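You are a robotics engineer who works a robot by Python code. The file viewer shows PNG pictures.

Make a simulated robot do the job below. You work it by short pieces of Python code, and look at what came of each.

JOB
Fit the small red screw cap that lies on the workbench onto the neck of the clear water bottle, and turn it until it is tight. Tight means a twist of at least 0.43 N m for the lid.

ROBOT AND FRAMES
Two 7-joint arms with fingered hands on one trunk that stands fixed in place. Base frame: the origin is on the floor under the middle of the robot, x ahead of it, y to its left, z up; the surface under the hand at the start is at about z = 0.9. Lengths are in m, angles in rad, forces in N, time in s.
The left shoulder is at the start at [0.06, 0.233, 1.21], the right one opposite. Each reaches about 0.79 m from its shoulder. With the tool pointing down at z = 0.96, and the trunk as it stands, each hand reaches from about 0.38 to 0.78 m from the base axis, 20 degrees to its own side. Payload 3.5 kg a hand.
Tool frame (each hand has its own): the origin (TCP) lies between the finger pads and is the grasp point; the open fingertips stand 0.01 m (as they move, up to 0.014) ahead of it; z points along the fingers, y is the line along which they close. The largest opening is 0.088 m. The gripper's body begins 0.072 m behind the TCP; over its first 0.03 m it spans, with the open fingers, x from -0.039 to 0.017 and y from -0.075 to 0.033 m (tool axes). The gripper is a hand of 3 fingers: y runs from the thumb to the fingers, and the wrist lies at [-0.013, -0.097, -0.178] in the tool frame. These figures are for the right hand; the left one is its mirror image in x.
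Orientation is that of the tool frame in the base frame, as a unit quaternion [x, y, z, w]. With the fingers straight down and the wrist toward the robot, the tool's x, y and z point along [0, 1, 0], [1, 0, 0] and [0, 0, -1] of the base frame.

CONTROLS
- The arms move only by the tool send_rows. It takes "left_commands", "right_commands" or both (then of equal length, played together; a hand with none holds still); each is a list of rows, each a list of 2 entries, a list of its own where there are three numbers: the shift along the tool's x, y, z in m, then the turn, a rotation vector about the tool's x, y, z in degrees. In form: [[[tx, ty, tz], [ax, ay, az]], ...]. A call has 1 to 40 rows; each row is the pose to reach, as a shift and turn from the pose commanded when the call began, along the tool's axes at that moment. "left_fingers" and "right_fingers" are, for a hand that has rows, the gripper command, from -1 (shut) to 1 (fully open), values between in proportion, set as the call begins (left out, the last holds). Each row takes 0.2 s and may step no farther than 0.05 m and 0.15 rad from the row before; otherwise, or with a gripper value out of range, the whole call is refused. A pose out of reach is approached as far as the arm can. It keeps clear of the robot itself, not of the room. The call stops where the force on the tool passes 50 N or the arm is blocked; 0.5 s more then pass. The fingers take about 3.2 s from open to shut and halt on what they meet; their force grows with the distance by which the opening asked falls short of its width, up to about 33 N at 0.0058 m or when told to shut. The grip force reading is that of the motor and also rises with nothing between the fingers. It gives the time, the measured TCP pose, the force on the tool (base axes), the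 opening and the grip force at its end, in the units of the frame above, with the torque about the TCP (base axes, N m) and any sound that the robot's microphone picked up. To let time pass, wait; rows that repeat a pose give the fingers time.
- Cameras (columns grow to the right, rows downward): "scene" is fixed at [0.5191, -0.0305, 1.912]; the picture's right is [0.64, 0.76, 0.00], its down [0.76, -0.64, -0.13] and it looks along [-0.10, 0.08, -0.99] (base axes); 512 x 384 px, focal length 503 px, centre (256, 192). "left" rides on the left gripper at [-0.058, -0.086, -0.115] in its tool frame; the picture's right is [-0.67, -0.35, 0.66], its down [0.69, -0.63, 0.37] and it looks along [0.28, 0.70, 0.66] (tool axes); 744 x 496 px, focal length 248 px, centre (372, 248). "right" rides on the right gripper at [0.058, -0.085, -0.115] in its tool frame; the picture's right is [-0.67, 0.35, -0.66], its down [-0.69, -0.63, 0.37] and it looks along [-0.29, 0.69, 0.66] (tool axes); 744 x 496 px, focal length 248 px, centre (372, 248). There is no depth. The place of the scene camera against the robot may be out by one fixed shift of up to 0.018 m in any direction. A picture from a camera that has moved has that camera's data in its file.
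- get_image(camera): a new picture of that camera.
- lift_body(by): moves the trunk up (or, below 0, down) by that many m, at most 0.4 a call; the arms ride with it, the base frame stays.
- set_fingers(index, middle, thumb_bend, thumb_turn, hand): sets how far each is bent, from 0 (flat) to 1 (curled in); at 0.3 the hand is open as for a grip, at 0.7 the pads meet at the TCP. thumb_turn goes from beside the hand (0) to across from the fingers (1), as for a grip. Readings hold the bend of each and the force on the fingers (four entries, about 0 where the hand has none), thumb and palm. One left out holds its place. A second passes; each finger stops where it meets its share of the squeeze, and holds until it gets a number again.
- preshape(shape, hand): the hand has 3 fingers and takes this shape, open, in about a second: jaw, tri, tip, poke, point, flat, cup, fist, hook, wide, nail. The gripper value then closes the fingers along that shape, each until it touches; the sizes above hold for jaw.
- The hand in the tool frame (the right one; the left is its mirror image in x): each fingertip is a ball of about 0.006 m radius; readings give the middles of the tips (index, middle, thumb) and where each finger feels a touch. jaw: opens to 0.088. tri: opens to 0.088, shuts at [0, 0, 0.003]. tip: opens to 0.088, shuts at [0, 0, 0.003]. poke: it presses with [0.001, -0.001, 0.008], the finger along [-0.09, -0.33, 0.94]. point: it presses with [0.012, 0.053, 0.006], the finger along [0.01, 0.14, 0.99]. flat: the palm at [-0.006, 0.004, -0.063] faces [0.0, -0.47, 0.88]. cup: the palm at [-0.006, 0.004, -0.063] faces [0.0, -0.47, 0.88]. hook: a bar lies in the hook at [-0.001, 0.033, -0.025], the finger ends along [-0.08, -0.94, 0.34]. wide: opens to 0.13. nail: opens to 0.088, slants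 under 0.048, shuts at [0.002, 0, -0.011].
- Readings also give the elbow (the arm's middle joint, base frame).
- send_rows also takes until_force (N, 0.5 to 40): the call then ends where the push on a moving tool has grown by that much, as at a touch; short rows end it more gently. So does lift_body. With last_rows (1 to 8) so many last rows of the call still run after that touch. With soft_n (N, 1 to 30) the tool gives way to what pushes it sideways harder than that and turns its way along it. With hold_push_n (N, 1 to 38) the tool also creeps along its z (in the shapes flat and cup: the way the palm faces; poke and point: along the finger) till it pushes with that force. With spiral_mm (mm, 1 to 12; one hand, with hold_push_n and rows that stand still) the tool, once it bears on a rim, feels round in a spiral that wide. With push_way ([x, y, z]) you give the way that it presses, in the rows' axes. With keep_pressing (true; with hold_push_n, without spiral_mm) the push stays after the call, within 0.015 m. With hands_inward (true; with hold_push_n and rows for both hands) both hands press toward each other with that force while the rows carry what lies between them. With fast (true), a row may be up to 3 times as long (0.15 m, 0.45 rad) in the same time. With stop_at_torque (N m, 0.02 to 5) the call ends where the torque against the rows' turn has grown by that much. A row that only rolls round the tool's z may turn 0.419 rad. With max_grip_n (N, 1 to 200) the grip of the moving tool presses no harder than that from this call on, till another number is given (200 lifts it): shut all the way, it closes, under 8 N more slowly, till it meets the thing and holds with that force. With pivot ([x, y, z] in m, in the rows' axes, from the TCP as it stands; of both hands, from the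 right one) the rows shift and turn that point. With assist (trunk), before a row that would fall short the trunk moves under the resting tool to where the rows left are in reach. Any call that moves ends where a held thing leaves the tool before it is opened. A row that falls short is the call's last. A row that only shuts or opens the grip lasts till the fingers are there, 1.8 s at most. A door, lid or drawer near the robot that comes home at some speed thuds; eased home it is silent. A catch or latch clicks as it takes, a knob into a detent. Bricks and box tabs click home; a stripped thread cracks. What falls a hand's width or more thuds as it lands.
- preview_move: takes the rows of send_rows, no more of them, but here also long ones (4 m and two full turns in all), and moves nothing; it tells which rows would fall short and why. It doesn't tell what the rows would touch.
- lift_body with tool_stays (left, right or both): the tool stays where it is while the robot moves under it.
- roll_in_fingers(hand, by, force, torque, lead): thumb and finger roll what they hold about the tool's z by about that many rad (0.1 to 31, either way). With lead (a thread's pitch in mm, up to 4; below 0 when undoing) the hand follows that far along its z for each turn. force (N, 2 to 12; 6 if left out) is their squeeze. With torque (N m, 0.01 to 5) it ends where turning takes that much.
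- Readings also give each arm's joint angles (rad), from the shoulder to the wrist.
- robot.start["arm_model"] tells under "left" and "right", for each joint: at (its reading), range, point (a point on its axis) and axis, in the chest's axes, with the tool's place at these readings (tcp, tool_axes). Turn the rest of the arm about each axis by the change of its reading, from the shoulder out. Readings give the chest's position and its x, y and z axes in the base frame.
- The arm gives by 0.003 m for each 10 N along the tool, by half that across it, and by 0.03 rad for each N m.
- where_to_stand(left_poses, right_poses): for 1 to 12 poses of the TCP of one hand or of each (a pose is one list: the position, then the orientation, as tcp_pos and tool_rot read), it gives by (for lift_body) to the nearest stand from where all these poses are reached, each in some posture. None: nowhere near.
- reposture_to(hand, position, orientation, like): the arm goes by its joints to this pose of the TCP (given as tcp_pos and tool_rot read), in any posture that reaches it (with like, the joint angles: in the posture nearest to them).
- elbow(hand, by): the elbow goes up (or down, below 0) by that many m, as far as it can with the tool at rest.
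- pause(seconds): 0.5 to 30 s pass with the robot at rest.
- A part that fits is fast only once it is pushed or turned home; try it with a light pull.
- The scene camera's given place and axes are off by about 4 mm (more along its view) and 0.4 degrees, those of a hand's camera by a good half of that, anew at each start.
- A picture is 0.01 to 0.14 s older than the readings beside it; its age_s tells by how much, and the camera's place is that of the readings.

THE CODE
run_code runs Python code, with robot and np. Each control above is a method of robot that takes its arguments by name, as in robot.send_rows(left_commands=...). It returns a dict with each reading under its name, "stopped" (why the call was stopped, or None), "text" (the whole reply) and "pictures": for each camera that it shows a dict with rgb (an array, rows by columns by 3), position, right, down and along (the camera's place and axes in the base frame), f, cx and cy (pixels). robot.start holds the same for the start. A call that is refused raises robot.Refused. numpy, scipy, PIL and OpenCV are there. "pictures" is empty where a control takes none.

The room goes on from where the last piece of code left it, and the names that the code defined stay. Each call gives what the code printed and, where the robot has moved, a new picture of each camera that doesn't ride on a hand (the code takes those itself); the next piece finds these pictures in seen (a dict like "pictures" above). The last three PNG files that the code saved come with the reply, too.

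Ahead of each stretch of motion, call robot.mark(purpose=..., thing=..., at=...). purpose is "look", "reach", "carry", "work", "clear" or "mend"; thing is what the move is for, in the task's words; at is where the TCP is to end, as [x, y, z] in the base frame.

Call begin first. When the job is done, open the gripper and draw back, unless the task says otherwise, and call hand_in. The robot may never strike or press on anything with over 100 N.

Request:
begin()

```text
The code runs in /workdir/runs/start0.
clock: 0.0
left_tcp_pos: [0.5471, 0.1906, 1.3103]
left_tool_rot: [0.707, 0.708, -0.001, 0.0]
left_force: [0.5, 0.3, 0.3]
left_ft_torque: [0.01, 0.0, 0.0]
left_gripper_width: 0.0877
left_finger_force: 0.0
left_shape: jaw
left_bend: [0.3, 0.3, 0.3, 0.97]
left_finger forces: [0.0, 0.0, 0.0, 0.0, 0.0, 0.0]
left_fingertips: [[-0.0047, 0.0497, 0.0018], [0.0087, 0.0498, 0.0024], [0.0002, -0.0499, 0.0015]]
left_joint angles: [1.88, 1.049, -0.929, 1.452, 2.112, -2.121, 1.52]
left_elbow: [0.291, 0.3856, 1.3307]
right_tcp_pos: [0.3395, -0.2202, 1.3189]
right_tool_rot: [0.707, 0.708, 0.0, -0.002]
right_force: [-0.8, 0.0, -0.7]
right_ft_torque: [0.01, 0.04, 0.03]
right_gripper_width: 0.0875
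right_finger_force: 0.1
right_shape: jaw
right_bend: [0.3, 0.3, 0.3, 0.97]
right_finger forces: [0.1, 0.0, 0.0, 0.1, 0.0, 0.1]
right_fingertips: [[0.0045, 0.0481, 0.0022], [-0.0088, 0.0501, 0.0027], [0.0003, -0.0499, 0.002]]
right_joint angles: [2.009, 1.503, -0.819, 2.115, -2.147, 2.32, -2.841]
right_elbow: [0.1802, -0.4729, 1.35]
trunk travel left (down, up): [-0.266, 0.189]
chest position: [0.0021, 0.0005, 1.1886]
chest axes: [[0.9952, 0.0, -0.0979], [0.0, 1.0, 0.0003], [0.0979, -0.0003, 0.9952]]
at 0 s; pictures: scene
```

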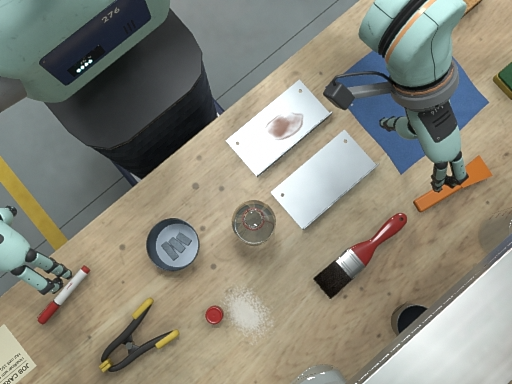

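```python
from PIL import Image
import json
print({k:(v if k not in('pictures','text') else None) for k,v in robot.start.items()})
P={}
for c in ['scene','left','right']:
    r=robot.get_image(camera=c)
    p=r['pictures'][c]; P[c]=p
    print(c,{k:v for k,v in p.items() if k!='rgb'})
im=Image.fromarray(P['scene']['rgb'])
im.crop((160,170,340,350)).resize((1080,1080),Image.BICUBIC).save('s.png')
Image.fromarray(P['left']['rgb']).save('l.png')
Image.fromarray(P['right']['rgb']).save('r.png')
```

```text
{'stopped': None, 'text': None, 'clock': 0.0, 'left_tcp_pos': [0.5471, 0.1906, 1.3103], 'left_tool_rot': [0.707, 0.708, -0.001, 0.0], 'left_force': [0.5, 0.3, 0.3], 'left_ft_torque': [0.01, 0.0, 0.0], 'left_gripper_width': 0.0877, 'left_finger_force': 0.0, 'left_shape': 'jaw', 'left_bend': [0.3, 0.3, 0.3, 0.97], 'left_finger forces': [0.0, 0.0, 0.0, 0.0, 0.0, 0.0], 'left_fingertips': [[-0.0047, 0.0497, 0.0018], [0.0087, 0.0498, 0.0024], [0.0002, -0.0499, 0.0015]], 'left_joint angles': [1.88, 1.049, -0.929, 1.452, 2.112, -2.121, 1.52], 'left_elbow': [0.291, 0.3856, 1.3307], 'right_tcp_pos': [0.3395, -0.2202, 1.3189], 'right_tool_rot': [0.707, 0.708, 0.0, -0.002], 'right_force': [-0.8, 0.0, -0.7], 'right_ft_torque': [0.01, 0.04, 0.03], 'right_gripper_width': 0.0875, 'right_finger_force': 0.1, 'right_shape': 'jaw', 'right_bend': [0.3, 0.3, 0.3, 0.97], 'right_finger forces': [0.1, 0.0, 0.0, 0.1, 0.0, 0.1], 'right_fingertips': [[0.0045, 0.0481, 0.0022], [-0.0088, 0.0501, 0.0027], [0.0003, -0.0499, 0.002]], 'right_joint angles': [2.009, 1.503, -0.819, 2.115, -2.147, 2.32, -2.841], 'right_elbow': [0.1802, -0.4729, 1.35], 'trunk travel left (down, up)': [-0.266, 0.189], 'chest position': [0.0021, 0.0005, 1.1886], 'chest axes': [[0.9952, 0.0, -0.0979], [0.0, 1.0, 0.0003], [0.0979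, -0.0003, 0.9952]], 'pictures': None, 'arm_model': {'left': {'at': [1.87972, 1.04842, -0.92904, 1.45176, 2.11115, -2.11988, 1.52001], 'range': [[-1.15192, 2.96706], [-0.40143, 2.56563], [-2.56563, 2.56563], [0.03491, 2.51327], [-2.86234, 2.86234], [-2.86234, 2.86234], [-3.00197, 3.00197]], 'point': [[0.0368, 0.1733, 0.0009], [0.0557, 0.2331, 0.0258], [0.1187, 0.2859, 0.0633], [0.2753, 0.3865, 0.1663], [0.3322, 0.3416, 0.2291], [0.4131, 0.2049, 0.3411], [0.4504, 0.2049, 0.3007]], 'axis': [[0.0007, -0.9554, -0.2953], [-0.3065, -0.2813, 0.9094], [-0.697, -0.5843, -0.4156], [0.6335, -0.2303, -0.7386], [-0.4162, 0.7033, -0.5763], [-0.9747, -0.045, -0.2189], [-0.6782, 0.0002, 0.7349]], 'slides': [False, False, False, False, False, False, False], 'tcp': [0.5272, 0.1922, 0.1738], 'tool_axes': [[-0.0008, 1.0, -0.001], [0.9951, 0.0009, 0.0993], [0.0993, -0.0009, -0.9951]]}, 'right': {'at': [2.00905, 1.50343, -0.81908, 2.11534, -2.14623, 2.31972, -2.84192], 'range': [[-1.15192, 2.96706], [-0.40143, 2.56563], [-2.56563, 2.56563], [0.03491, 2.51327], [-2.86234, 2.86234], [-2.86234, 2.86234], [-3.00197, 3.00197]], 'point': [[0.0368, -0.1727, 0.001], [0.0548, -0.2317, 0.0282], [0.0841, -0.3081, 0.0664], [0.1618, -0.4716, 0.1782], [0.1848, -0.404, 0.2423], [0.2062, -0.2324, 0.3312], [0.2435, -0.2324, 0.2907]], 'axis': [[-0.0008, -0.9553, 0.2958], [0.4266, -0.2678, -0.8639], [0.3242, -0.8464, 0.4225], [-0.8883, -0.1187, 0.4437], [0.1105, 0.8825, 0.4572], [0.1499, 0.828, -0.5404], [0.6774, 0.0013, -0.7356]], 'slides': [False, False, False, False, False, False, False], 'tcp': [0.3201, -0.2195, 0.1638], 'tool_axes': [[-0.0011, 1.0, 0.0008], [0.9952, 0.001, 0.0983], [0.0983, 0.0009, -0.9952]]}}}
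scene {'position': array([ 0.5191, -0.0305,  1.912 ]), 'right': array([0.6445, 0.7646, 0.    ]), 'down': array([ 0.7585, -0.6394, -0.126 ]), 'along': array([-0.0963,  0.0812, -0.992 ]), 'f': 503.0, 'cx': 256.0, 'cy': 192.0, 'age_s': 0.07}
left {'position': array([0.4625, 0.1339, 1.4234]), 'right': array([-0.3492, -0.67  , -0.6551]), 'down': array([-0.6306,  0.6851, -0.3646]), 'along': array([ 0.6931,  0.2859, -0.6617]), 'f': 248.2, 'cx': 372.0, 'cy': 248.0, 'age_s': 0.025}
right {'position': array([ 0.2554, -0.1625,  1.4342]), 'right': array([ 0.3507, -0.6703,  0.654 ]), 'down': array([-0.6289, -0.686 , -0.3659]), 'along': array([ 0.694 , -0.2829, -0.6621]), 'f': 248.2, 'cx': 372.0, 'cy': 248.0, 'age_s': 0.031}
at 0 s; pictures: s.png, l.png, r.png
```

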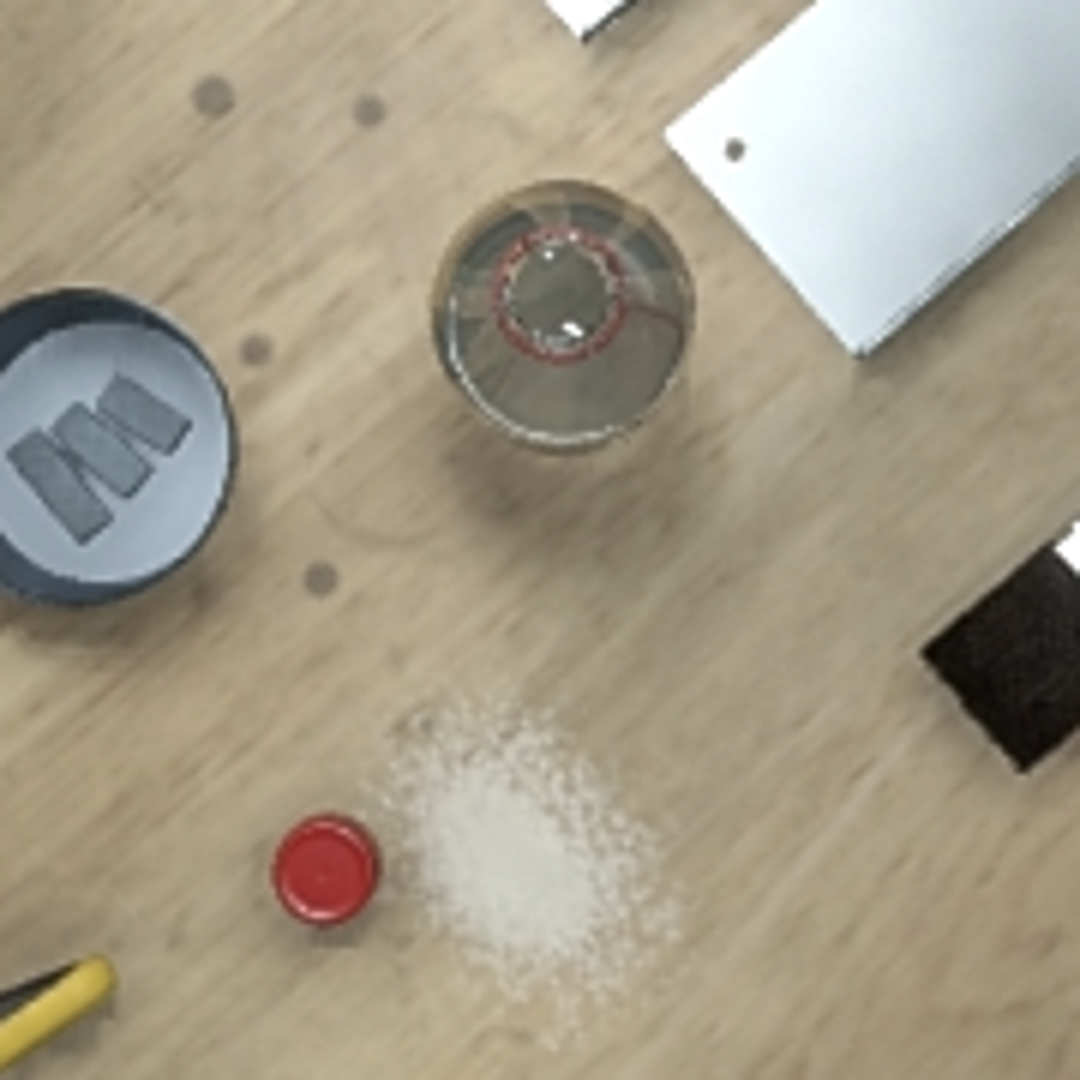

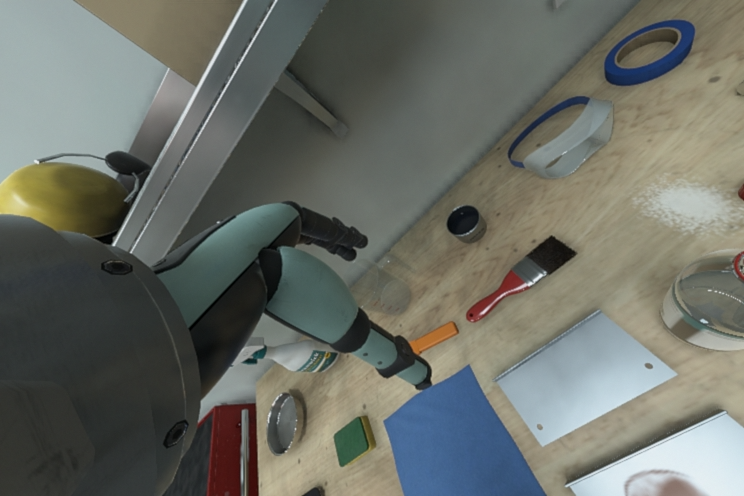

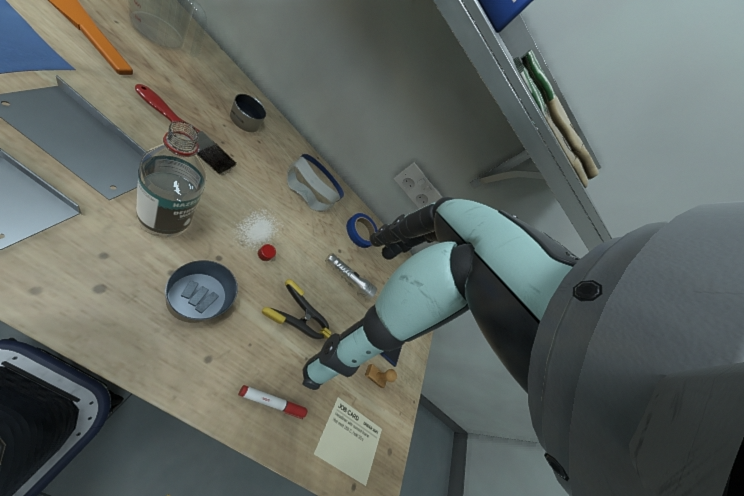

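```python
def crop(p,box,s,name):
    im=Image.fromarray(p['rgb']).crop(box)
    im.resize((im.width*s,im.height*s),Image.BICUBIC).save(name)
crop(P['right'],(120,105,300,275),6,'r.png')
crop(P['left'],(624,160,744,370),5,'l.png')
crop(P['right'],(300,385,400,495),8,'card.png')
def ray(p,u,v):
    d=np.array(p['along'])+np.array(p['right'])*(u-p['cx'])/p['f']+np.array(p['down'])*(v-p['cy'])/p['f']
    return np.array(p['position']),d/np.linalg.norm(d)
def onz(p,u,v,z):
    o,d=ray(p,u,v); return o+d*(z-o[2])/d[2]
def proj(p,X):
    d=np.array(X)-np.array(p['position']); z=d@np.array(p['along'])
    return np.stack([p['cx']+p['f']*(d@np.array(p['right']))/z,p['cy']+p['f']*(d@np.array(p['down']))/z],-1)
def tri(rs):
    A=np.zeros((3,3));b=np.zeros(3)
    for o,d in rs:
        M=np.eye(3)-np.outer(d,d);A+=M;b+=M@o
    X=np.linalg.solve(A,b)
    return X,[np.linalg.norm(np.cross(X-o,d)) for o,d in rs]
print(tri([ray(P['scene'],160+326/6,170+869/6),ray(P['right'],267,252)]))
print(tri([ray(P['scene'],160+560/6,170+294/6),ray(P['right'],181,141)]))
```

```text
(array([ 0.55425836, -0.16738312,  0.90648026]), [np.float64(0.0009522542692281594), np.float64(0.0009522542692280708)])
(array([0.47250321, 0.00312665, 1.11923532]), [np.float64(0.00043391269467817485), np.float64(0.00043391269467822814)])
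at 0 s; pictures: r.png, l.png, card.png
```

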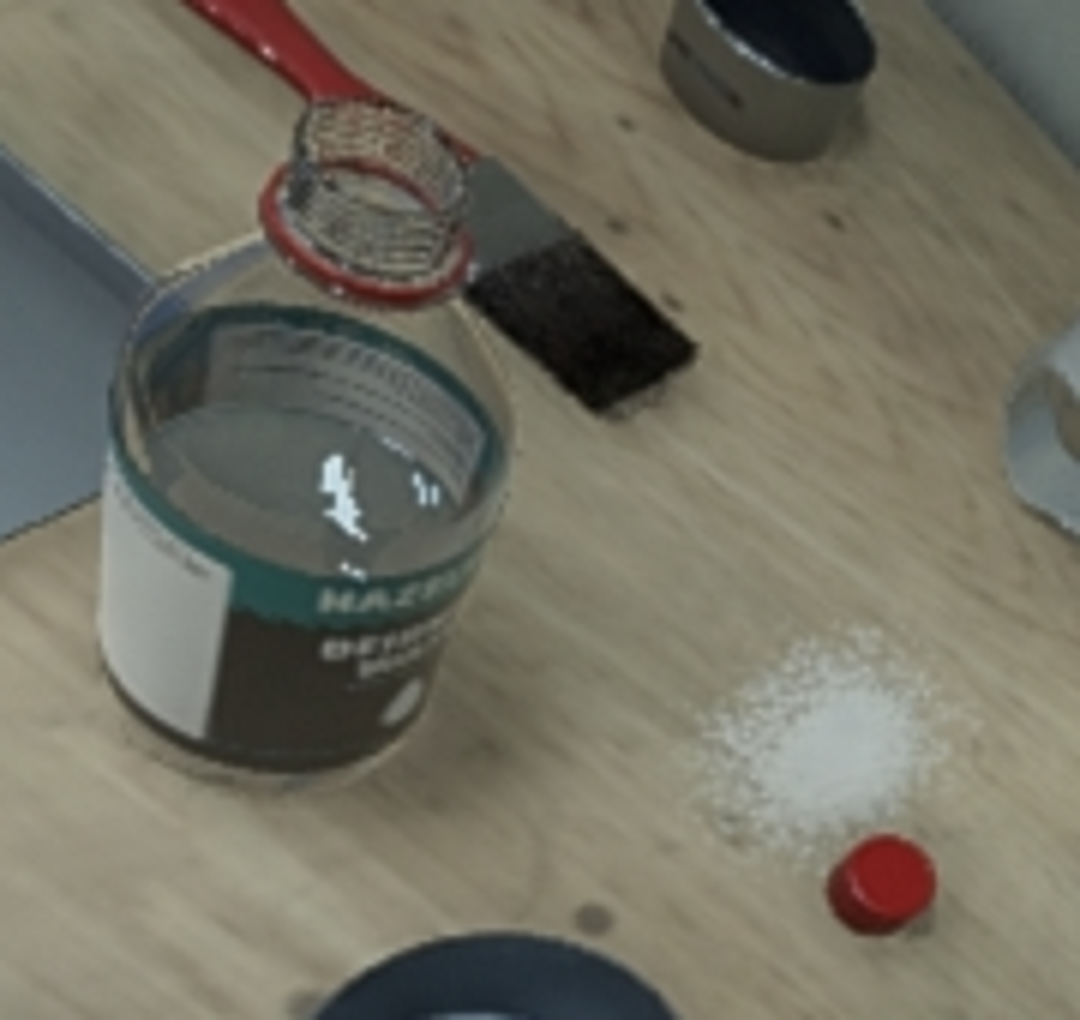

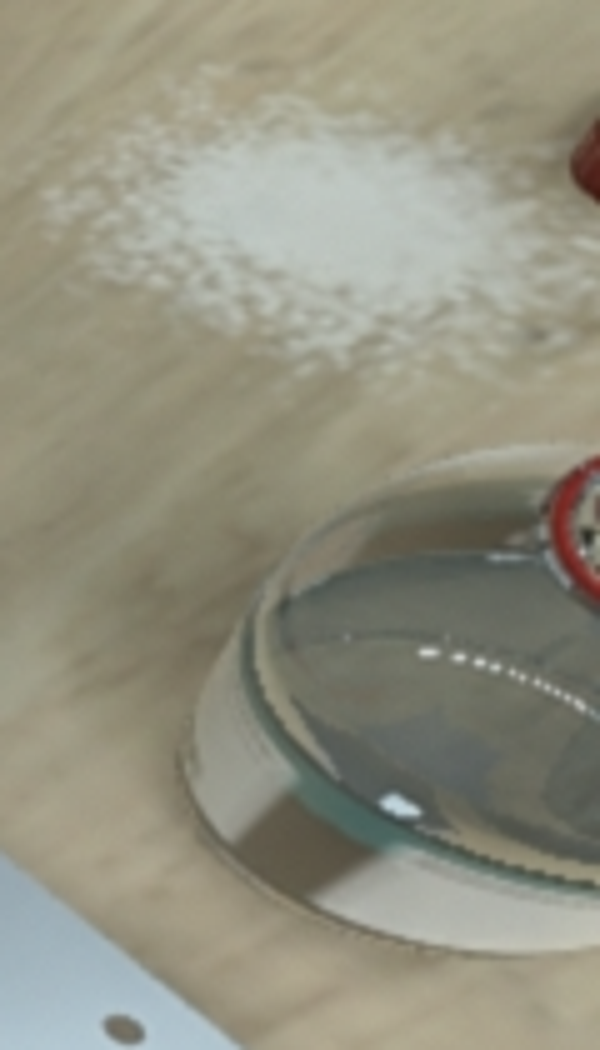

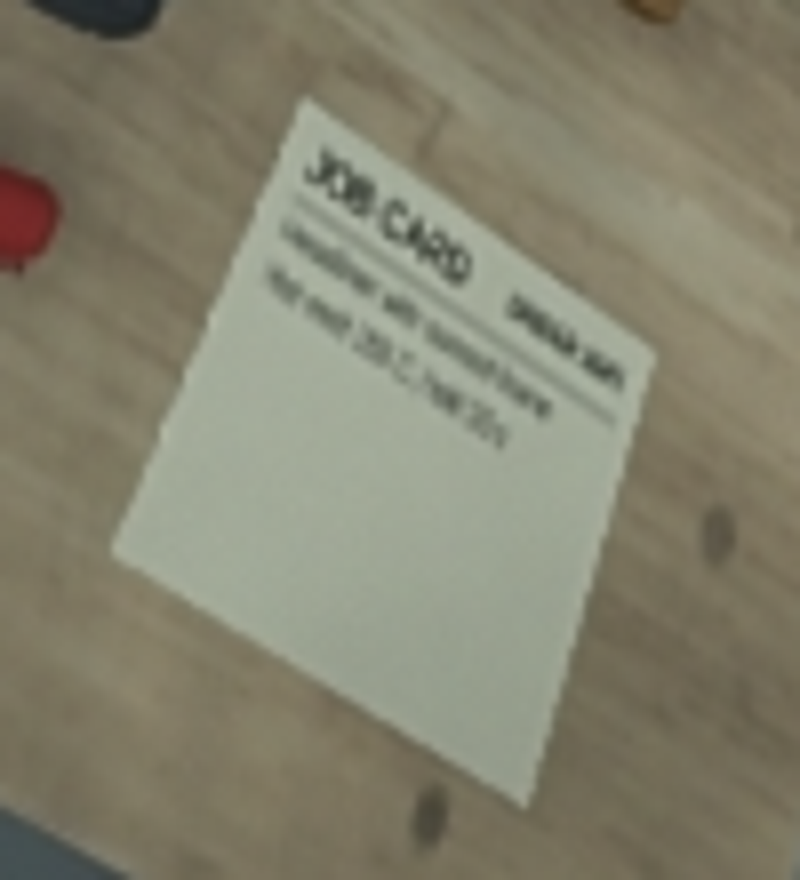

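```python
from PIL import ImageDraw
def tiles(items,name,h=12,s=14):
    W=2*h*s
    out=Image.new('RGB',(W*3,W*((len(items)+2)//3)))
    for i,(p,u,v) in enumerate(items):
        u0,v0=int(round(u))-h,int(round(v))-h
        im=Image.fromarray(p['rgb']).crop((u0,v0,u0+2*h,v0+2*h)).resize((W,W),Image.BICUBIC)
        d=ImageDraw.Draw(im); x,y=(u-u0)*s,(v-v0)*s
        d.line((x-6,y,x+6,y),fill=(0,255,0));d.line((x,y-6,x,y+6),fill=(0,255,0)); d.text((3,3),f'{u},{v}',fill=(255,255,0))
        out.paste(im,(W*(i%3),W*(i//3)))
    out.save(name)
F=[((282.5,195),(113.5,187.5),(649,366)),((347,141.5),(6,103.5),(540.5,427)),((330.3,298.5),(220,174),(577,253)),((313.7,279),(236,163.5),(552,235.5))]
tiles([(P[c],*f[i]) for f in F for i,c in enumerate(['scene','right','left'])],'t.png')
for f in F:
    X,e=tri([ray(P['right'],*f[1]),ray(P['left'],*f[2])])
    print(X.round(4),np.round(e,4),(onz(P['scene'],*f[0],X[2])-X).round(4))
for uv in [(0,297),(130,190),(220,117),(360,2)]: print('edge',onz(P['scene'],*uv,0.9))
```

```text
[0.4634 0.0881 0.8941] [0.0004 0.0004] [-0.0036  0.002   0.    ]
[0.4629 0.2596 0.8942] [0.0001 0.0001] [-0.0019  0.0048 -0.    ]
[0.6321 0.0242 0.8971] [0.001 0.001] [ 0.046   0.0039 -0.    ]
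[0.6808 0.0255 0.9034] [0.0011 0.0011] [-0.0534  0.002  -0.    ]
edge [ 0.25476522 -0.46918165  0.9       ]
edge [ 0.25294707 -0.14051637  0.9       ]
edge [0.25339248 0.09617004 0.9       ]
edge [0.25168403 0.48472448 0.9       ]
at 0 s; pictures: t.png
```

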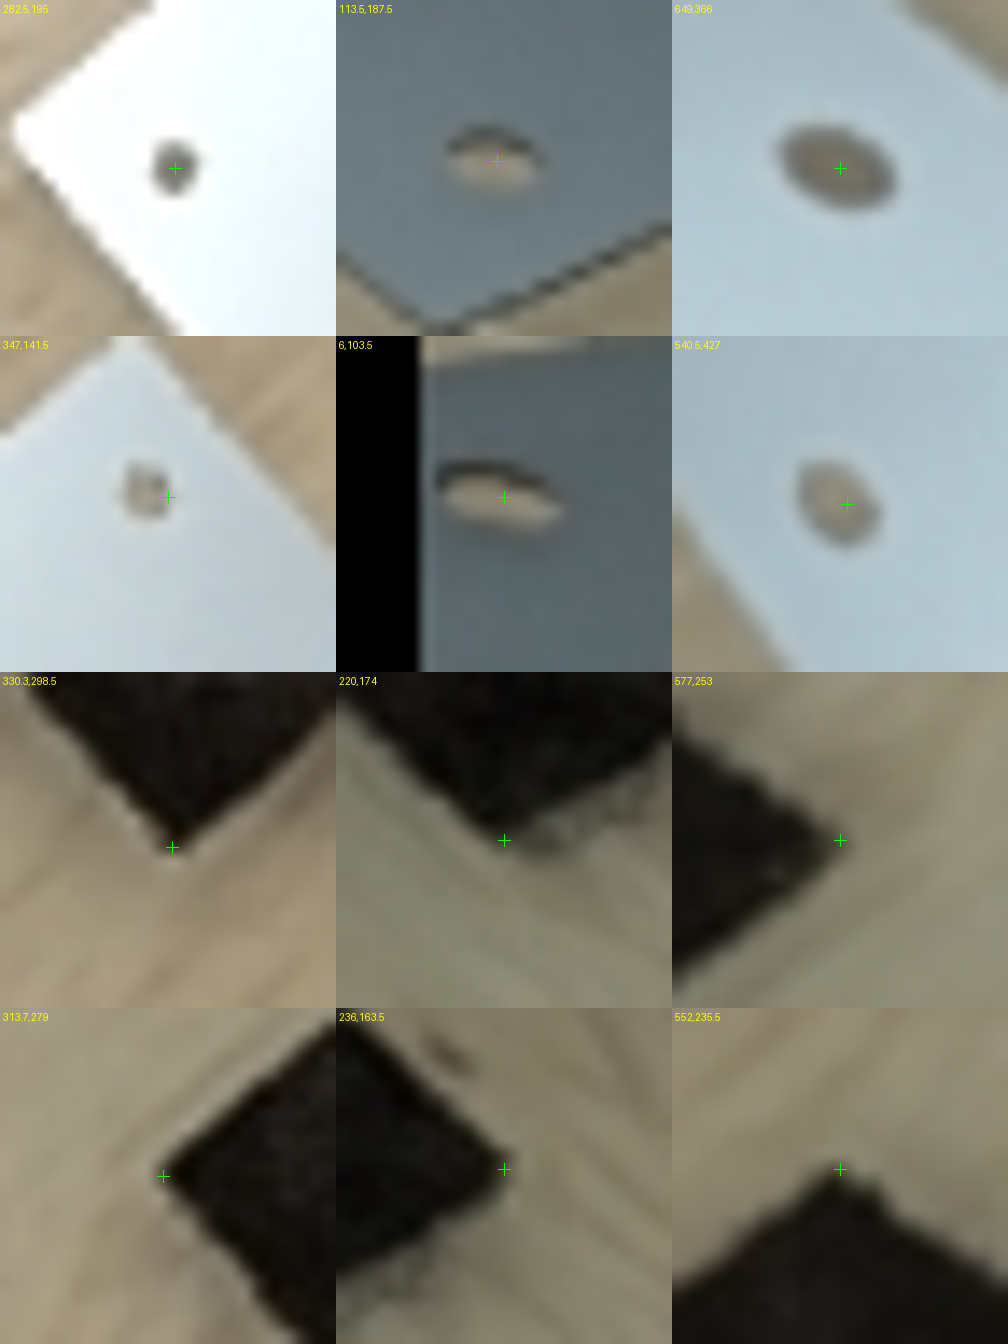

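```python
S=dict(P['scene']); S['position']=S['position']+np.array([0.0035,-0.0025,0])
def circ(c,r,n=60,ax=None):
    t=np.linspace(0,2*np.pi,n)
    if ax is None: a,b=np.array([1.,0,0]),np.array([0,1.,0])
    else:
        ax=np.array(ax)/np.linalg.norm(ax); a=np.cross(ax,[0.3,1,0.1]);a/=np.linalg.norm(a);b=np.cross(ax,a)
    return np.array(c)+r*(np.outer(np.cos(t),a)+np.outer(np.sin(t),b))
def overlay(p,box,s,curves,name):
    im=Image.fromarray(p['rgb']).crop(box); im=im.resize((im.width*s,im.height*s),Image.BICUBIC)
    d=ImageDraw.Draw(im)
    for C in curves:
        uv=(proj(p,C)-np.array(box[:2]))*s
        for x,y in uv.reshape(-1,2): d.ellipse((x-1,y-1,x+1,y+1),fill=(0,255,0))
    im.save(name)
ring,e=tri([ray(S,160+560/6,170+294/6),ray(P['right'],120+366/6,105+233/6)]);print(ring,e)
cap,e=tri([ray(S,160+325/6,170+871/6),ray(P['right'],120+889/6,105+876/6)]);print(cap,e)
bx,by=ring[:2]
cur=[circ(ring,0.018),circ([bx,by,ring[2]+0.017],0.014),circ([bx,by,0.895],0.038),circ([bx,by,1.03],0.038),circ(cap,0.017),circ(cap-[0,0,0.018],0.017)]
overlay(P['right'],(120,105,300,275),6,cur,'r.png')
overlay(S,(190,190,300,335),7,cur,'s.png')
overlay(P['left'],(624,160,744,370),5,cur,'l.png')
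```

```text
[0.47477546 0.00220182 1.11238642] [np.float64(0.0010856833866178333), np.float64(0.0010856833866179066)]
[ 0.55766897 -0.16896706  0.90789029] [np.float64(0.00045006204183514005), np.float64(0.00045006204183513376)]
at 0 s; pictures: r.png, s.png, l.png
```

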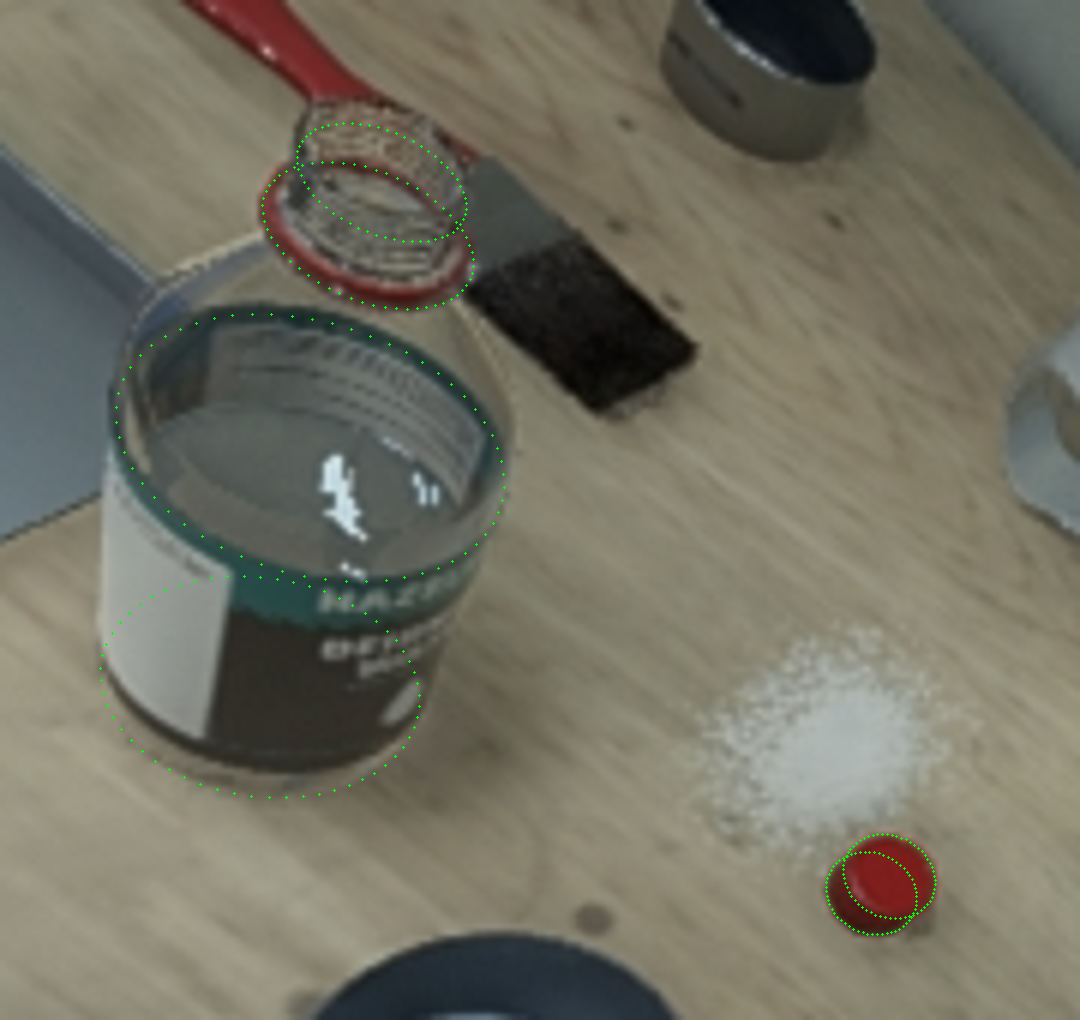

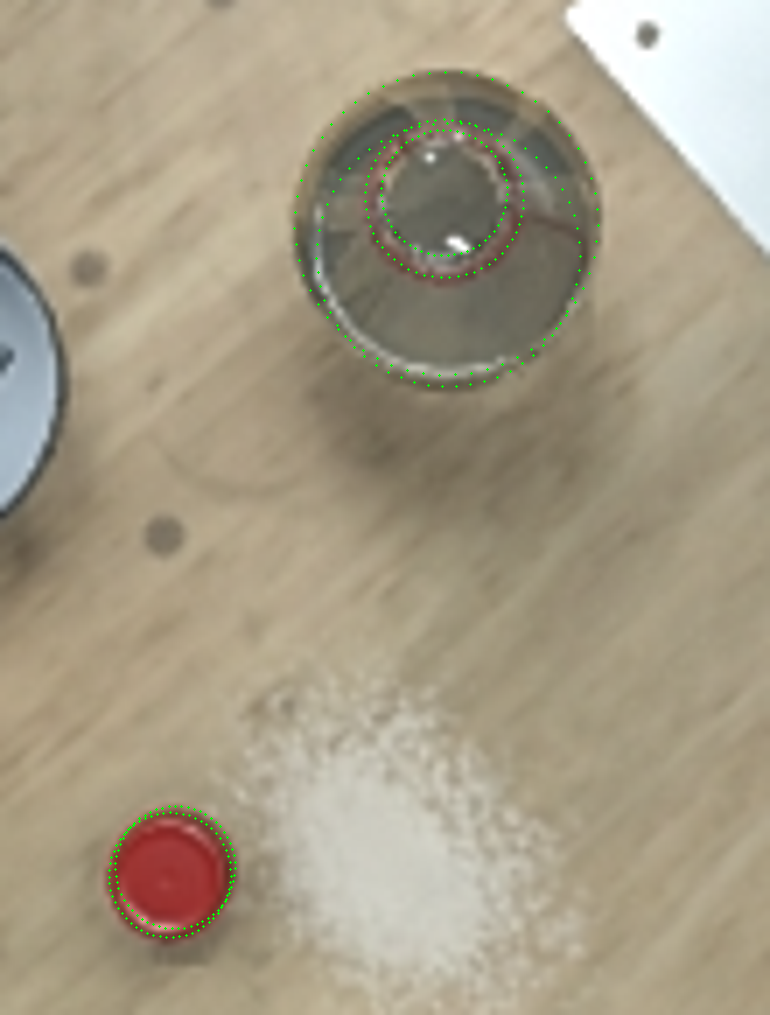

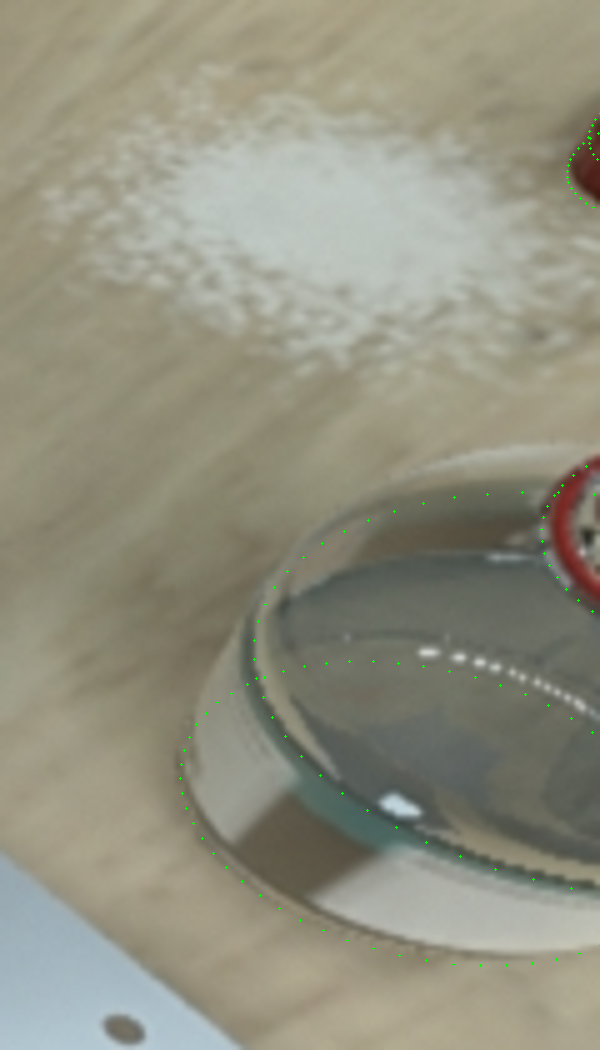

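```python
from scipy.spatial.transform import Rotation as Rot, Slerp
def plane(p,a,b):
    o,d1=ray(p,*a);_,d2=ray(p,*b);n=np.cross(d1,d2);n/=np.linalg.norm(n);return n,n@o
n1,c1=plane(S,(358,380),(512,240)); n2,c2=plane(P['left'],(113,243),(243,0))
for y in(-0.1,0.2): print('shelf edge',np.linalg.solve(np.array([n1,n2,[0,1,0]]),[c1,c2,y]))
def Rdown(th):
    t=np.radians(th); y=np.array([np.cos(t),np.sin(t),0]); z=np.array([0,0,-1.]); return Rot.from_matrix(np.c_[np.cross(y,z),y,z])
def Rside(a,tilt=0):
    a=np.radians(a); z=np.array([np.cos(a),-np.sin(a),0]); y=np.array([np.sin(a),np.cos(a),0])
    t=np.radians(tilt); z=z*np.cos(t)+np.array([0,0,-1.])*np.sin(t)
    return Rot.from_matrix(np.c_[np.cross(y,z),y,z])
CMD={h:(np.array(robot.start[h+'_tcp_pos']),Rot.from_quat(robot.start[h+'_tool_rot'])) for h in('left','right')}
def rows(h,poses):
    p0,R0=CMD[h]
    return [[R0.inv().apply(np.array(p)-p0).tolist(),np.degrees((R0.inv()*R).as_rotvec()).tolist()] for p,R in poses]
B=np.array([0.474,0.002,0]); C=np.array([0.5577,-0.169,0])
Z=lambda z:np.array([0,0,z])
for th in (60,90,120,150):
    poses=[(C+Z(0.98),Rdown(th)),(C+Z(0.908),Rdown(th)),(C+Z(1.1),Rdown(th)),(B+Z(1.17),Rdown(th))]+[(B+Z(1.135),Rdown(t)) for t in range(th,-151,-15)]
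    r=robot.preview_move(right_commands=rows('right',poses)); print(th,r['text'],'\n')
for a in (50,70,90,110):
  for tilt in (0,20):
    R=Rside(a,tilt); g=B+Z(0.99)
    r=robot.preview_move(left_commands=rows('left',[(g-R.apply([0,0,0.09]),R),(g,R)])); print('L',a,tilt,r['text'],'\n')
```

```text
shelf edge [ 0.67064578 -0.1         1.42967529]
shelf edge [0.66856113 0.2        1.42919968]
60 right hand would fall short: row 1, 2, 3, 4, 5, 15, 18, 19 (row 1: joint 7 at its end (1 is at the shoulder); short by 0.136 m and 0.367 rad; no clear posture reaches the last pose from here; it does with the tool turned by [0.122, -0.227, 0.0] rad about the base axes; with assist the robot looks for a place from which the rows are in reach)
right fingertips at the last pose, as now bent (base frame): [[0.433, -0.027, 1.135], [0.426, -0.015, 1.134], [0.517, 0.027, 1.136]] 

90 right hand would fall short: row 1, 2, 3, 4, 5, 6, 7, 20, 21 (row 1: joint 7 at its end (1 is at the shoulder); short by 0.247 m and 0.977 rad; no clear posture reaches the last pose from here; it does with the tool turned by [0.122, -0.227, 0.0] rad about the base axes; with assist the robot looks for a place from which the rows are in reach)
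right fingertips at the last pose, as now bent (base frame): [[0.433, -0.027, 1.135], [0.426, -0.015, 1.134], [0.517, 0.027, 1.136]] 

120 right hand would fall short: row 1, 2, 3, 4, 5, 6, 7, 8, 9, 20, 22, 23 (row 1: joint 7 at its end (1 is at the shoulder); short by 0.307 m and 1.588 rad; no clear posture reaches the last pose from here; it does with the tool turned by [0.122, -0.227, 0.0] rad about the base axes; with assist the robot looks for a place from which the rows are in reach)
right fingertips at the last pose, as now bent (base frame): [[0.433, -0.027, 1.135], [0.426, -0.015, 1.134], [0.517, 0.027, 1.136]] 

150 right hand would fall short: row 1, 2, 3, 4, 5, 6, 7, 8, 9, 10, 11, 23, 24, 25 (row 1: joint 7 at its end (1 is at the shoulder); short by 0.323 m and 2.129 rad; no clear posture reaches the last pose from here; it does with the tool turned by [0.122, -0.227, 0.0] rad about the base axes; with assist the robot looks for a place from which the rows are in reach)
right fingertips at the last pose, as now bent (base frame): [[0.433, -0.027, 1.135], [0.426, -0.015, 1.134], [0.517, 0.027, 1.136]] 

L 50 0 every row is in reach
left fingertips at the last pose, as now bent (base frame): [[0.512, 0.033, 0.995], [0.513, 0.033, 0.981], [0.435, -0.029, 0.99]] 

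L 50 20 every row is in reach
left fingertips at the last pose, as now bent (base frame): [[0.513, 0.032, 0.994], [0.511, 0.036, 0.98], [0.435, -0.029, 0.989]] 

L 70 0 every row is in reach
left fingertips at the last pose, as now bent (base frame): [[0.519, 0.018, 0.995], [0.521, 0.018, 0.981], [0.426, -0.014, 0.99]] 

L 70 20 every row is in reach
left fingertips at the last pose, as now bent (base frame): [[0.52, 0.017, 0.994], [0.52, 0.021, 0.98], [0.426, -0.014, 0.989]] 

L 90 0 every row is in reach
left fingertips at the last pose, as now bent (base frame): [[0.522, 0.002, 0.995], [0.523, 0.001, 0.981], [0.423, 0.003, 0.99]] 

L 90 20 every row is in reach
left fingertips at the last pose, as now bent (base frame): [[0.522, 0.0, 0.994], [0.523, 0.004, 0.98], [0.423, 0.003, 0.989]] 

L 110 0 every row is in reach
left fingertips at the last pose, as now bent (base frame): [[0.518, -0.015, 0.995], [0.519, -0.016, 0.981], [0.425, 0.02, 0.99]] 

L 110 20 every row is in reach
left fingertips at the last pose, as now bent (base frame): [[0.518, -0.017, 0.994], [0.52, -0.013, 0.98], [0.425, 0.02, 0.989]]
at 0 s; pictures: scene
```

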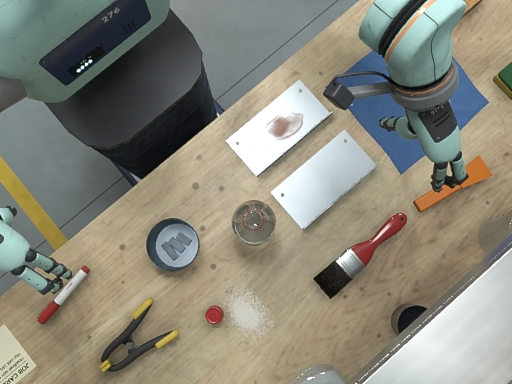

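```python
from scipy.optimize import least_squares
AM=robot.start['arm_model']
CH=[np.array(robot.start['chest position']),np.array(robot.start['chest axes']).T]
def fk(h,q,ch=None):
    m=AM[h]; cp,cR=ch or CH
    R=np.eye(3);t=np.zeros(3);pts=[]
    for i in range(7):
        a=np.array(m['axis'][i]);a=a/np.linalg.norm(a);p=np.array(m['point'][i])
        pts.append(cp+cR@(R@p+t))
        Ri=Rot.from_rotvec(a*(q[i]-m['at'][i])).as_matrix()
        t=t+R@(p-Ri@p);R=R@Ri
    return cp+cR@(R@np.array(m['tcp'])+t),cR@R@np.array(m['tool_axes']).T,np.array(pts)
for h in AM:
    p,R,pts=fk(h,robot.start[h+'_joint angles']);print(h,p.round(4),Rot.from_matrix(R).as_quat().round(3),pts.round(3))
def ik(h,p,R,q0,w=0.003):
    lo,hi=np.array(AM[h]['range']).T
    Rm=R.as_matrix()
    def f(q):
        P_,R_,_=fk(h,q)
        return np.r_[P_-p,0.3*Rot.from_matrix(Rm.T@R_).as_rotvec(),w*(q-q0)]
    s=least_squares(f,np.clip(q0,lo+0.031,hi-0.031),bounds=(lo+0.03,hi-0.03),max_nfev=60)
    return s.x,np.linalg.norm(s.fun[:6])
rng=np.random.default_rng(0)
lo,hi=np.array(AM['right']['range']).T
for th in (150,120,60,0,-60,-105):
    print('th',th)
    sol=[]
    for k in range(14):
        q0=np.r_[1.2,0.8,-0.8,1.6,rng.uniform(lo[4:],hi[4:])]
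        q,e=ik('right',B+Z(1.135),Rdown(th),q0)
        if e<0.002: sol.append(q)
    for q in sorted(sol,key=lambda q:q[5])[::2]: print('  ',q.round(2),fk('right',q)[2][3].round(2))
```

```text
left [0.5436 0.1929 1.3102] [0.707 0.707 0.    0.   ] [[0.039 0.174 1.186]
 [0.06  0.234 1.209]
 [0.126 0.286 1.24 ]
 [0.292 0.387 1.327]
 [0.355 0.342 1.384]
 [0.446 0.205 1.488]
 [0.48  0.206 1.444]]
right [ 0.3368 -0.219   1.3203] [ 0.707  0.707  0.001 -0.   ] [[ 0.039 -0.172  1.186]
 [ 0.059 -0.231  1.211]
 [ 0.092 -0.308  1.246]
 [ 0.181 -0.471  1.35 ]
 [ 0.21  -0.404  1.412]
 [ 0.24  -0.232  1.498]
 [ 0.273 -0.232  1.454]]
th 150
   [ 2.22  0.4  -2.2   0.92 -2.46 -2.01 -1.38] [ 0.32 -0.19  1.35]
   [ 2.01  0.49 -1.7   0.93 -1.12  2.08  0.62] [ 0.34 -0.22  1.31]
   [ 1.77  0.44 -1.13  0.93 -1.77  2.35  0.67] [ 0.36 -0.23  1.25]
   [ 1.7   0.4  -0.95  0.92 -2.01  2.49  0.63] [ 0.36 -0.22  1.23]
th 120
   [ 1.48  0.45 -0.62  1.24  2.58 -2.21 -0.16] [ 0.36 -0.26  1.18]
   [ 1.58  0.56 -0.86  1.25  2.65 -1.98 -0.34] [ 0.36 -0.28  1.21]
   [ 1.77  0.67 -1.23  1.25  2.83 -1.71 -0.6 ] [ 0.35 -0.29  1.27]
   [ 2.21  0.64 -2.05  1.25 -2.83 -1.44 -1.14] [ 0.32 -0.25  1.37]
   [ 1.99  0.7  -1.64  1.26 -0.94  1.52  1.38] [ 0.34 -0.28  1.32]
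   [ 1.79  0.68 -1.28  1.25 -1.31  1.69  1.49] [ 0.35 -0.29  1.27]
   [ 1.51  0.48 -0.69  1.24 -2.03  2.14  1.44] [ 0.36 -0.27  1.19]
th 60
   [ 1.31  0.51 -0.52  1.75  1.88 -1.99  0.85] [ 0.35 -0.3   1.14]
   [ 1.65  0.84 -1.07  1.77  1.96 -1.35  0.66] [ 0.34 -0.35  1.25]
   [ 2.43  0.81 -2.15  1.77  2.64 -0.53 -0.06] [ 0.27 -0.29  1.42]
   [ 2.32  0.87 -1.98  1.77 -1.05  0.63  2.97] [ 0.28 -0.31  1.4 ]
   [ 1.31  0.51 -0.52  1.75 -2.59  2.    2.67] [ 0.35 -0.3   1.13]
   [ 1.19  0.12 -0.14  1.74  2.83  2.67  1.98] [ 0.33 -0.2   1.07]
th 0
   [ 1.59  0.56 -0.91  1.84  1.88 -2.37  2.28] [ 0.36 -0.28  1.21]
   [ 1.87  0.71 -1.26  1.85  1.85 -1.91  2.15] [ 0.34 -0.3   1.3 ]
   [ 2.08  0.75 -1.52  1.85  1.86 -1.62  2.08] [ 0.32 -0.29  1.35]
   [ 2.6   0.6  -2.17  1.84  2.   -0.92  1.84] [ 0.24 -0.22  1.46]
   [ 2.14  0.75 -1.59  1.85 -2.19  1.55 -1.99] [ 0.31 -0.29  1.37]
th -60
   [ 2.06  0.42 -1.46  1.42  2.61 -2.58 -2.87] [ 0.34 -0.2   1.33]
   [ 2.41  0.37 -1.95  1.42  2.59 -1.92  2.91] [ 0.28 -0.16  1.4 ]
   [ 2.37  0.39 -1.9   1.42 -1.88  1.99 -1.49] [ 0.29 -0.17  1.4 ]
th -105
   [ 2.39  0.12 -2.24  0.94 -1.53  2.36 -1.39] [ 0.28 -0.1   1.37]
   [ 2.24  0.21 -1.91  0.94 -2.04  2.64 -1.46] [ 0.31 -0.13  1.35]
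at 0 s; pictures: none, as the robot has not moved
```

```python
for th in (20,10,0,-15,-30):
    poses=[(C+Z(0.98),Rdown(th)),(C+Z(0.908),Rdown(th)),(C+Z(1.1),Rdown(th)),(B+Z(1.17),Rdown(th))]
    r=robot.preview_move(right_commands=rows('right',poses)); print(th,r['text'].split('\n')[0],'\n')
th=-15
pre=[(C+Z(0.98),Rdown(th)),(C+Z(0.908),Rdown(th)),(C+Z(1.1),Rdown(th))]
for t0 in (10,20,30,40,50):
    ts=list(range(t0,-121,-10))
    poses=pre+[(B+Z(1.17),Rdown(t0))]+[(B+Z(1.135),Rdown(t)) for t in ts]
    r=robot.preview_move(right_commands=rows('right',poses)); print(t0,{i+5:t for i,t in enumerate(ts)},r['text'].split('\n')[0],'\n')
print(r.keys())
```

```text
20 every row is in reach 

10 every row is in reach 

0 every row is in reach 

-15 every row is in reach 

-30 every row is in reach 

10 {5: 10, 6: 0, 7: -10, 8: -20, 9: -30, 10: -40, 11: -50, 12: -60, 13: -70, 14: -80, 15: -90, 16: -100, 17: -110, 18: -120} every row is in reach 

20 {5: 20, 6: 10, 7: 0, 8: -10, 9: -20, 10: -30, 11: -40, 12: -50, 13: -60, 14: -70, 15: -80, 16: -90, 17: -100, 18: -110, 19: -120} every row is in reach 

30 {5: 30, 6: 20, 7: 10, 8: 0, 9: -10, 10: -20, 11: -30, 12: -40, 13: -50, 14: -60, 15: -70, 16: -80, 17: -90, 18: -100, 19: -110, 20: -120} every row is in reach 

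40 {5: 40, 6: 30, 7: 20, 8: 10, 9: 0, 10: -10, 11: -20, 12: -30, 13: -40, 14: -50, 15: -60, 16: -70, 17: -80, 18: -90, 19: -100, 20: -110, 21: -120} every row is in reach 

50 {5: 50, 6: 40, 7: 30, 8: 20, 9: 10, 10: 0, 11: -10, 12: -20, 13: -30, 14: -40, 15: -50, 16: -60, 17: -70, 18: -80, 19: -90, 20: -100, 21: -110, 22: -120} every row is in reach 

dict_keys(['stopped', 'text', 'every row is in reach', 'right fingertips at the last pose, as now bent (base frame)', 'pictures'])
at 0 s; pictures: scene
```

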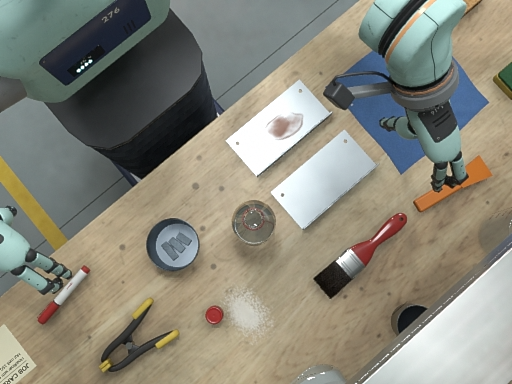

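```python
LAST=dict(robot.start)
def pose(h,r=None):
    r=r or LAST
    return np.array(r[h+'_tcp_pos']),Rot.from_quat(r[h+'_tool_rot'])
def upd(r,show=True):
    LAST.update({k:v for k,v in r.items() if k!='pictures'})
    if show: print(r['text'])
    return r
def ease(n): 
    t=np.arange(1,n+1)/n; return t*t*(3-2*t)
def bez(pts,s):
    pts=[np.array(p,float) for p in pts]
    while len(pts)>1: pts=[a+(b-a)*s for a,b in zip(pts[:-1],pts[1:])]
    return pts[0]
def path(h,p,R,n,via=()):
    p0,R0=CMD[h]; sl=Slerp([0,1],Rot.concatenate([R0,R]))
    return [(bez([p0,*via,p],s),sl(min(s,1))) for s in ease(n)]
def go(h,poses,show=True,**kw):
    r=robot.send_rows(**{h+'_commands':rows(h,poses)},**kw); upd(r,show)
    CMD[h]=poses[-1] if not r['stopped'] else pose(h)
    return r
def pic(c): return robot.get_image(camera=c)['pictures'][c]
RL=Rside(70,12); G=B+Z(1.0)
pl=path('left',G-RL.apply([0,0,0.075]),RL,17,via=[G-RL.apply([0,0,0.19])+Z(0.02)])
print(robot.preview_move(left_commands=rows('left',pl+[(G,RL)]))['text'])
q=np.array(robot.start['left_joint angles'])
for p,R in pl+[(G,RL)]:
    q,e=ik('left',p,R,q); pts=fk('left',q)[2]
print(q.round(2),e,pts.round(3))
robot.mark(purpose='reach',thing='clear water bottle',at=G.tolist())
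upd(robot.preshape(shape='wide',hand='left'),False)
r=go('left',pl)
L1=pic('left'); Image.fromarray(L1['rgb']).save('l.png')
cur=[circ([*B[:2],1.1124],0.018),circ([*B[:2],1.137],0.014),circ([*B[:2],0.895],0.039),circ([*B[:2],1.03],0.039),circ(cap,0.017),circ(cap-[0,0,0.018],0.017)]
overlay(L1,(0,0,744,496),2,cur,'l2.png')
```

```text
every row is in reach
left fingertips at the last pose, as now bent (base frame): [[0.52, 0.017, 1.004], [0.52, 0.02, 0.99], [0.426, -0.015, 1.0]]
[ 0.41  0.49 -0.66  2.12  0.15 -0.84  2.31] 1.7163829003502257e-05 [[0.039 0.174 1.186]
 [0.047 0.241 1.187]
 [0.075 0.281 1.111]
 [0.164 0.356 0.933]
 [0.228 0.286 0.948]
 [0.323 0.135 1.025]
 [0.368 0.106 1.015]]
clock: 5.3
left_tcp_pos: [0.4476, 0.0729, 1.0149]
left_tool_rot: [0.445, 0.639, -0.36, 0.515]
left_force: [-0.2, 0.1, 0.2]
left_ft_torque: [0.01, 0.03, 0.0]
left_gripper_width: 0.13
left_finger_force: 0.1
left_shape: wide
left_bend: [0.13, 0.15, 0.0, 1.0]
left_finger forces: [0.0, 0.0, 0.1, 0.1, 0.0, 0.1]
left_fingertips: [[-0.0051, 0.0697, -0.0122], [0.0082, 0.0709, -0.0108], [0.0005, -0.0706, -0.0135]]
left_joint angles: [0.311, 0.764, -0.581, 2.307, 0.218, -0.78, 2.391]
left_elbow: [0.1302, 0.4318, 0.9683]
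right_tcp_pos: [0.3394, -0.2198, 1.3191]
right_tool_rot: [0.707, 0.708, -0.001, -0.002]
right_force: [0.0, 0.1, 1.1]
right_ft_torque: [-0.01, -0.02, 0.0]
right_gripper_width: 0.0877
right_finger_force: 0.0
right_shape: jaw
right_bend: [0.3, 0.3, 0.3, 0.97]
right_finger forces: [0.1, 0.0, 0.0, 0.0, 0.1, 0.0]
right_fingertips: [[0.0045, 0.0481, 0.0022], [-0.0088, 0.0501, 0.0027], [0.0003, -0.0499, 0.002]]
right_joint angles: [2.007, 1.501, -0.82, 2.114, -2.147, 2.32, -2.841]
right_elbow: [0.1804, -0.4721, 1.3518]
left joints allow a turn about the tool's z of: [5.411, -0.873]
trunk travel left (down, up): [-0.266, 0.189]
chest position: [0.0003, -0.0009, 1.1893]
chest axes: [[0.9953, 0.0, -0.097], [0.0, 1.0, 0.0002], [0.097, -0.0002, 0.9953]]
at 5 s; pictures: scene, l.png, l2.png
```

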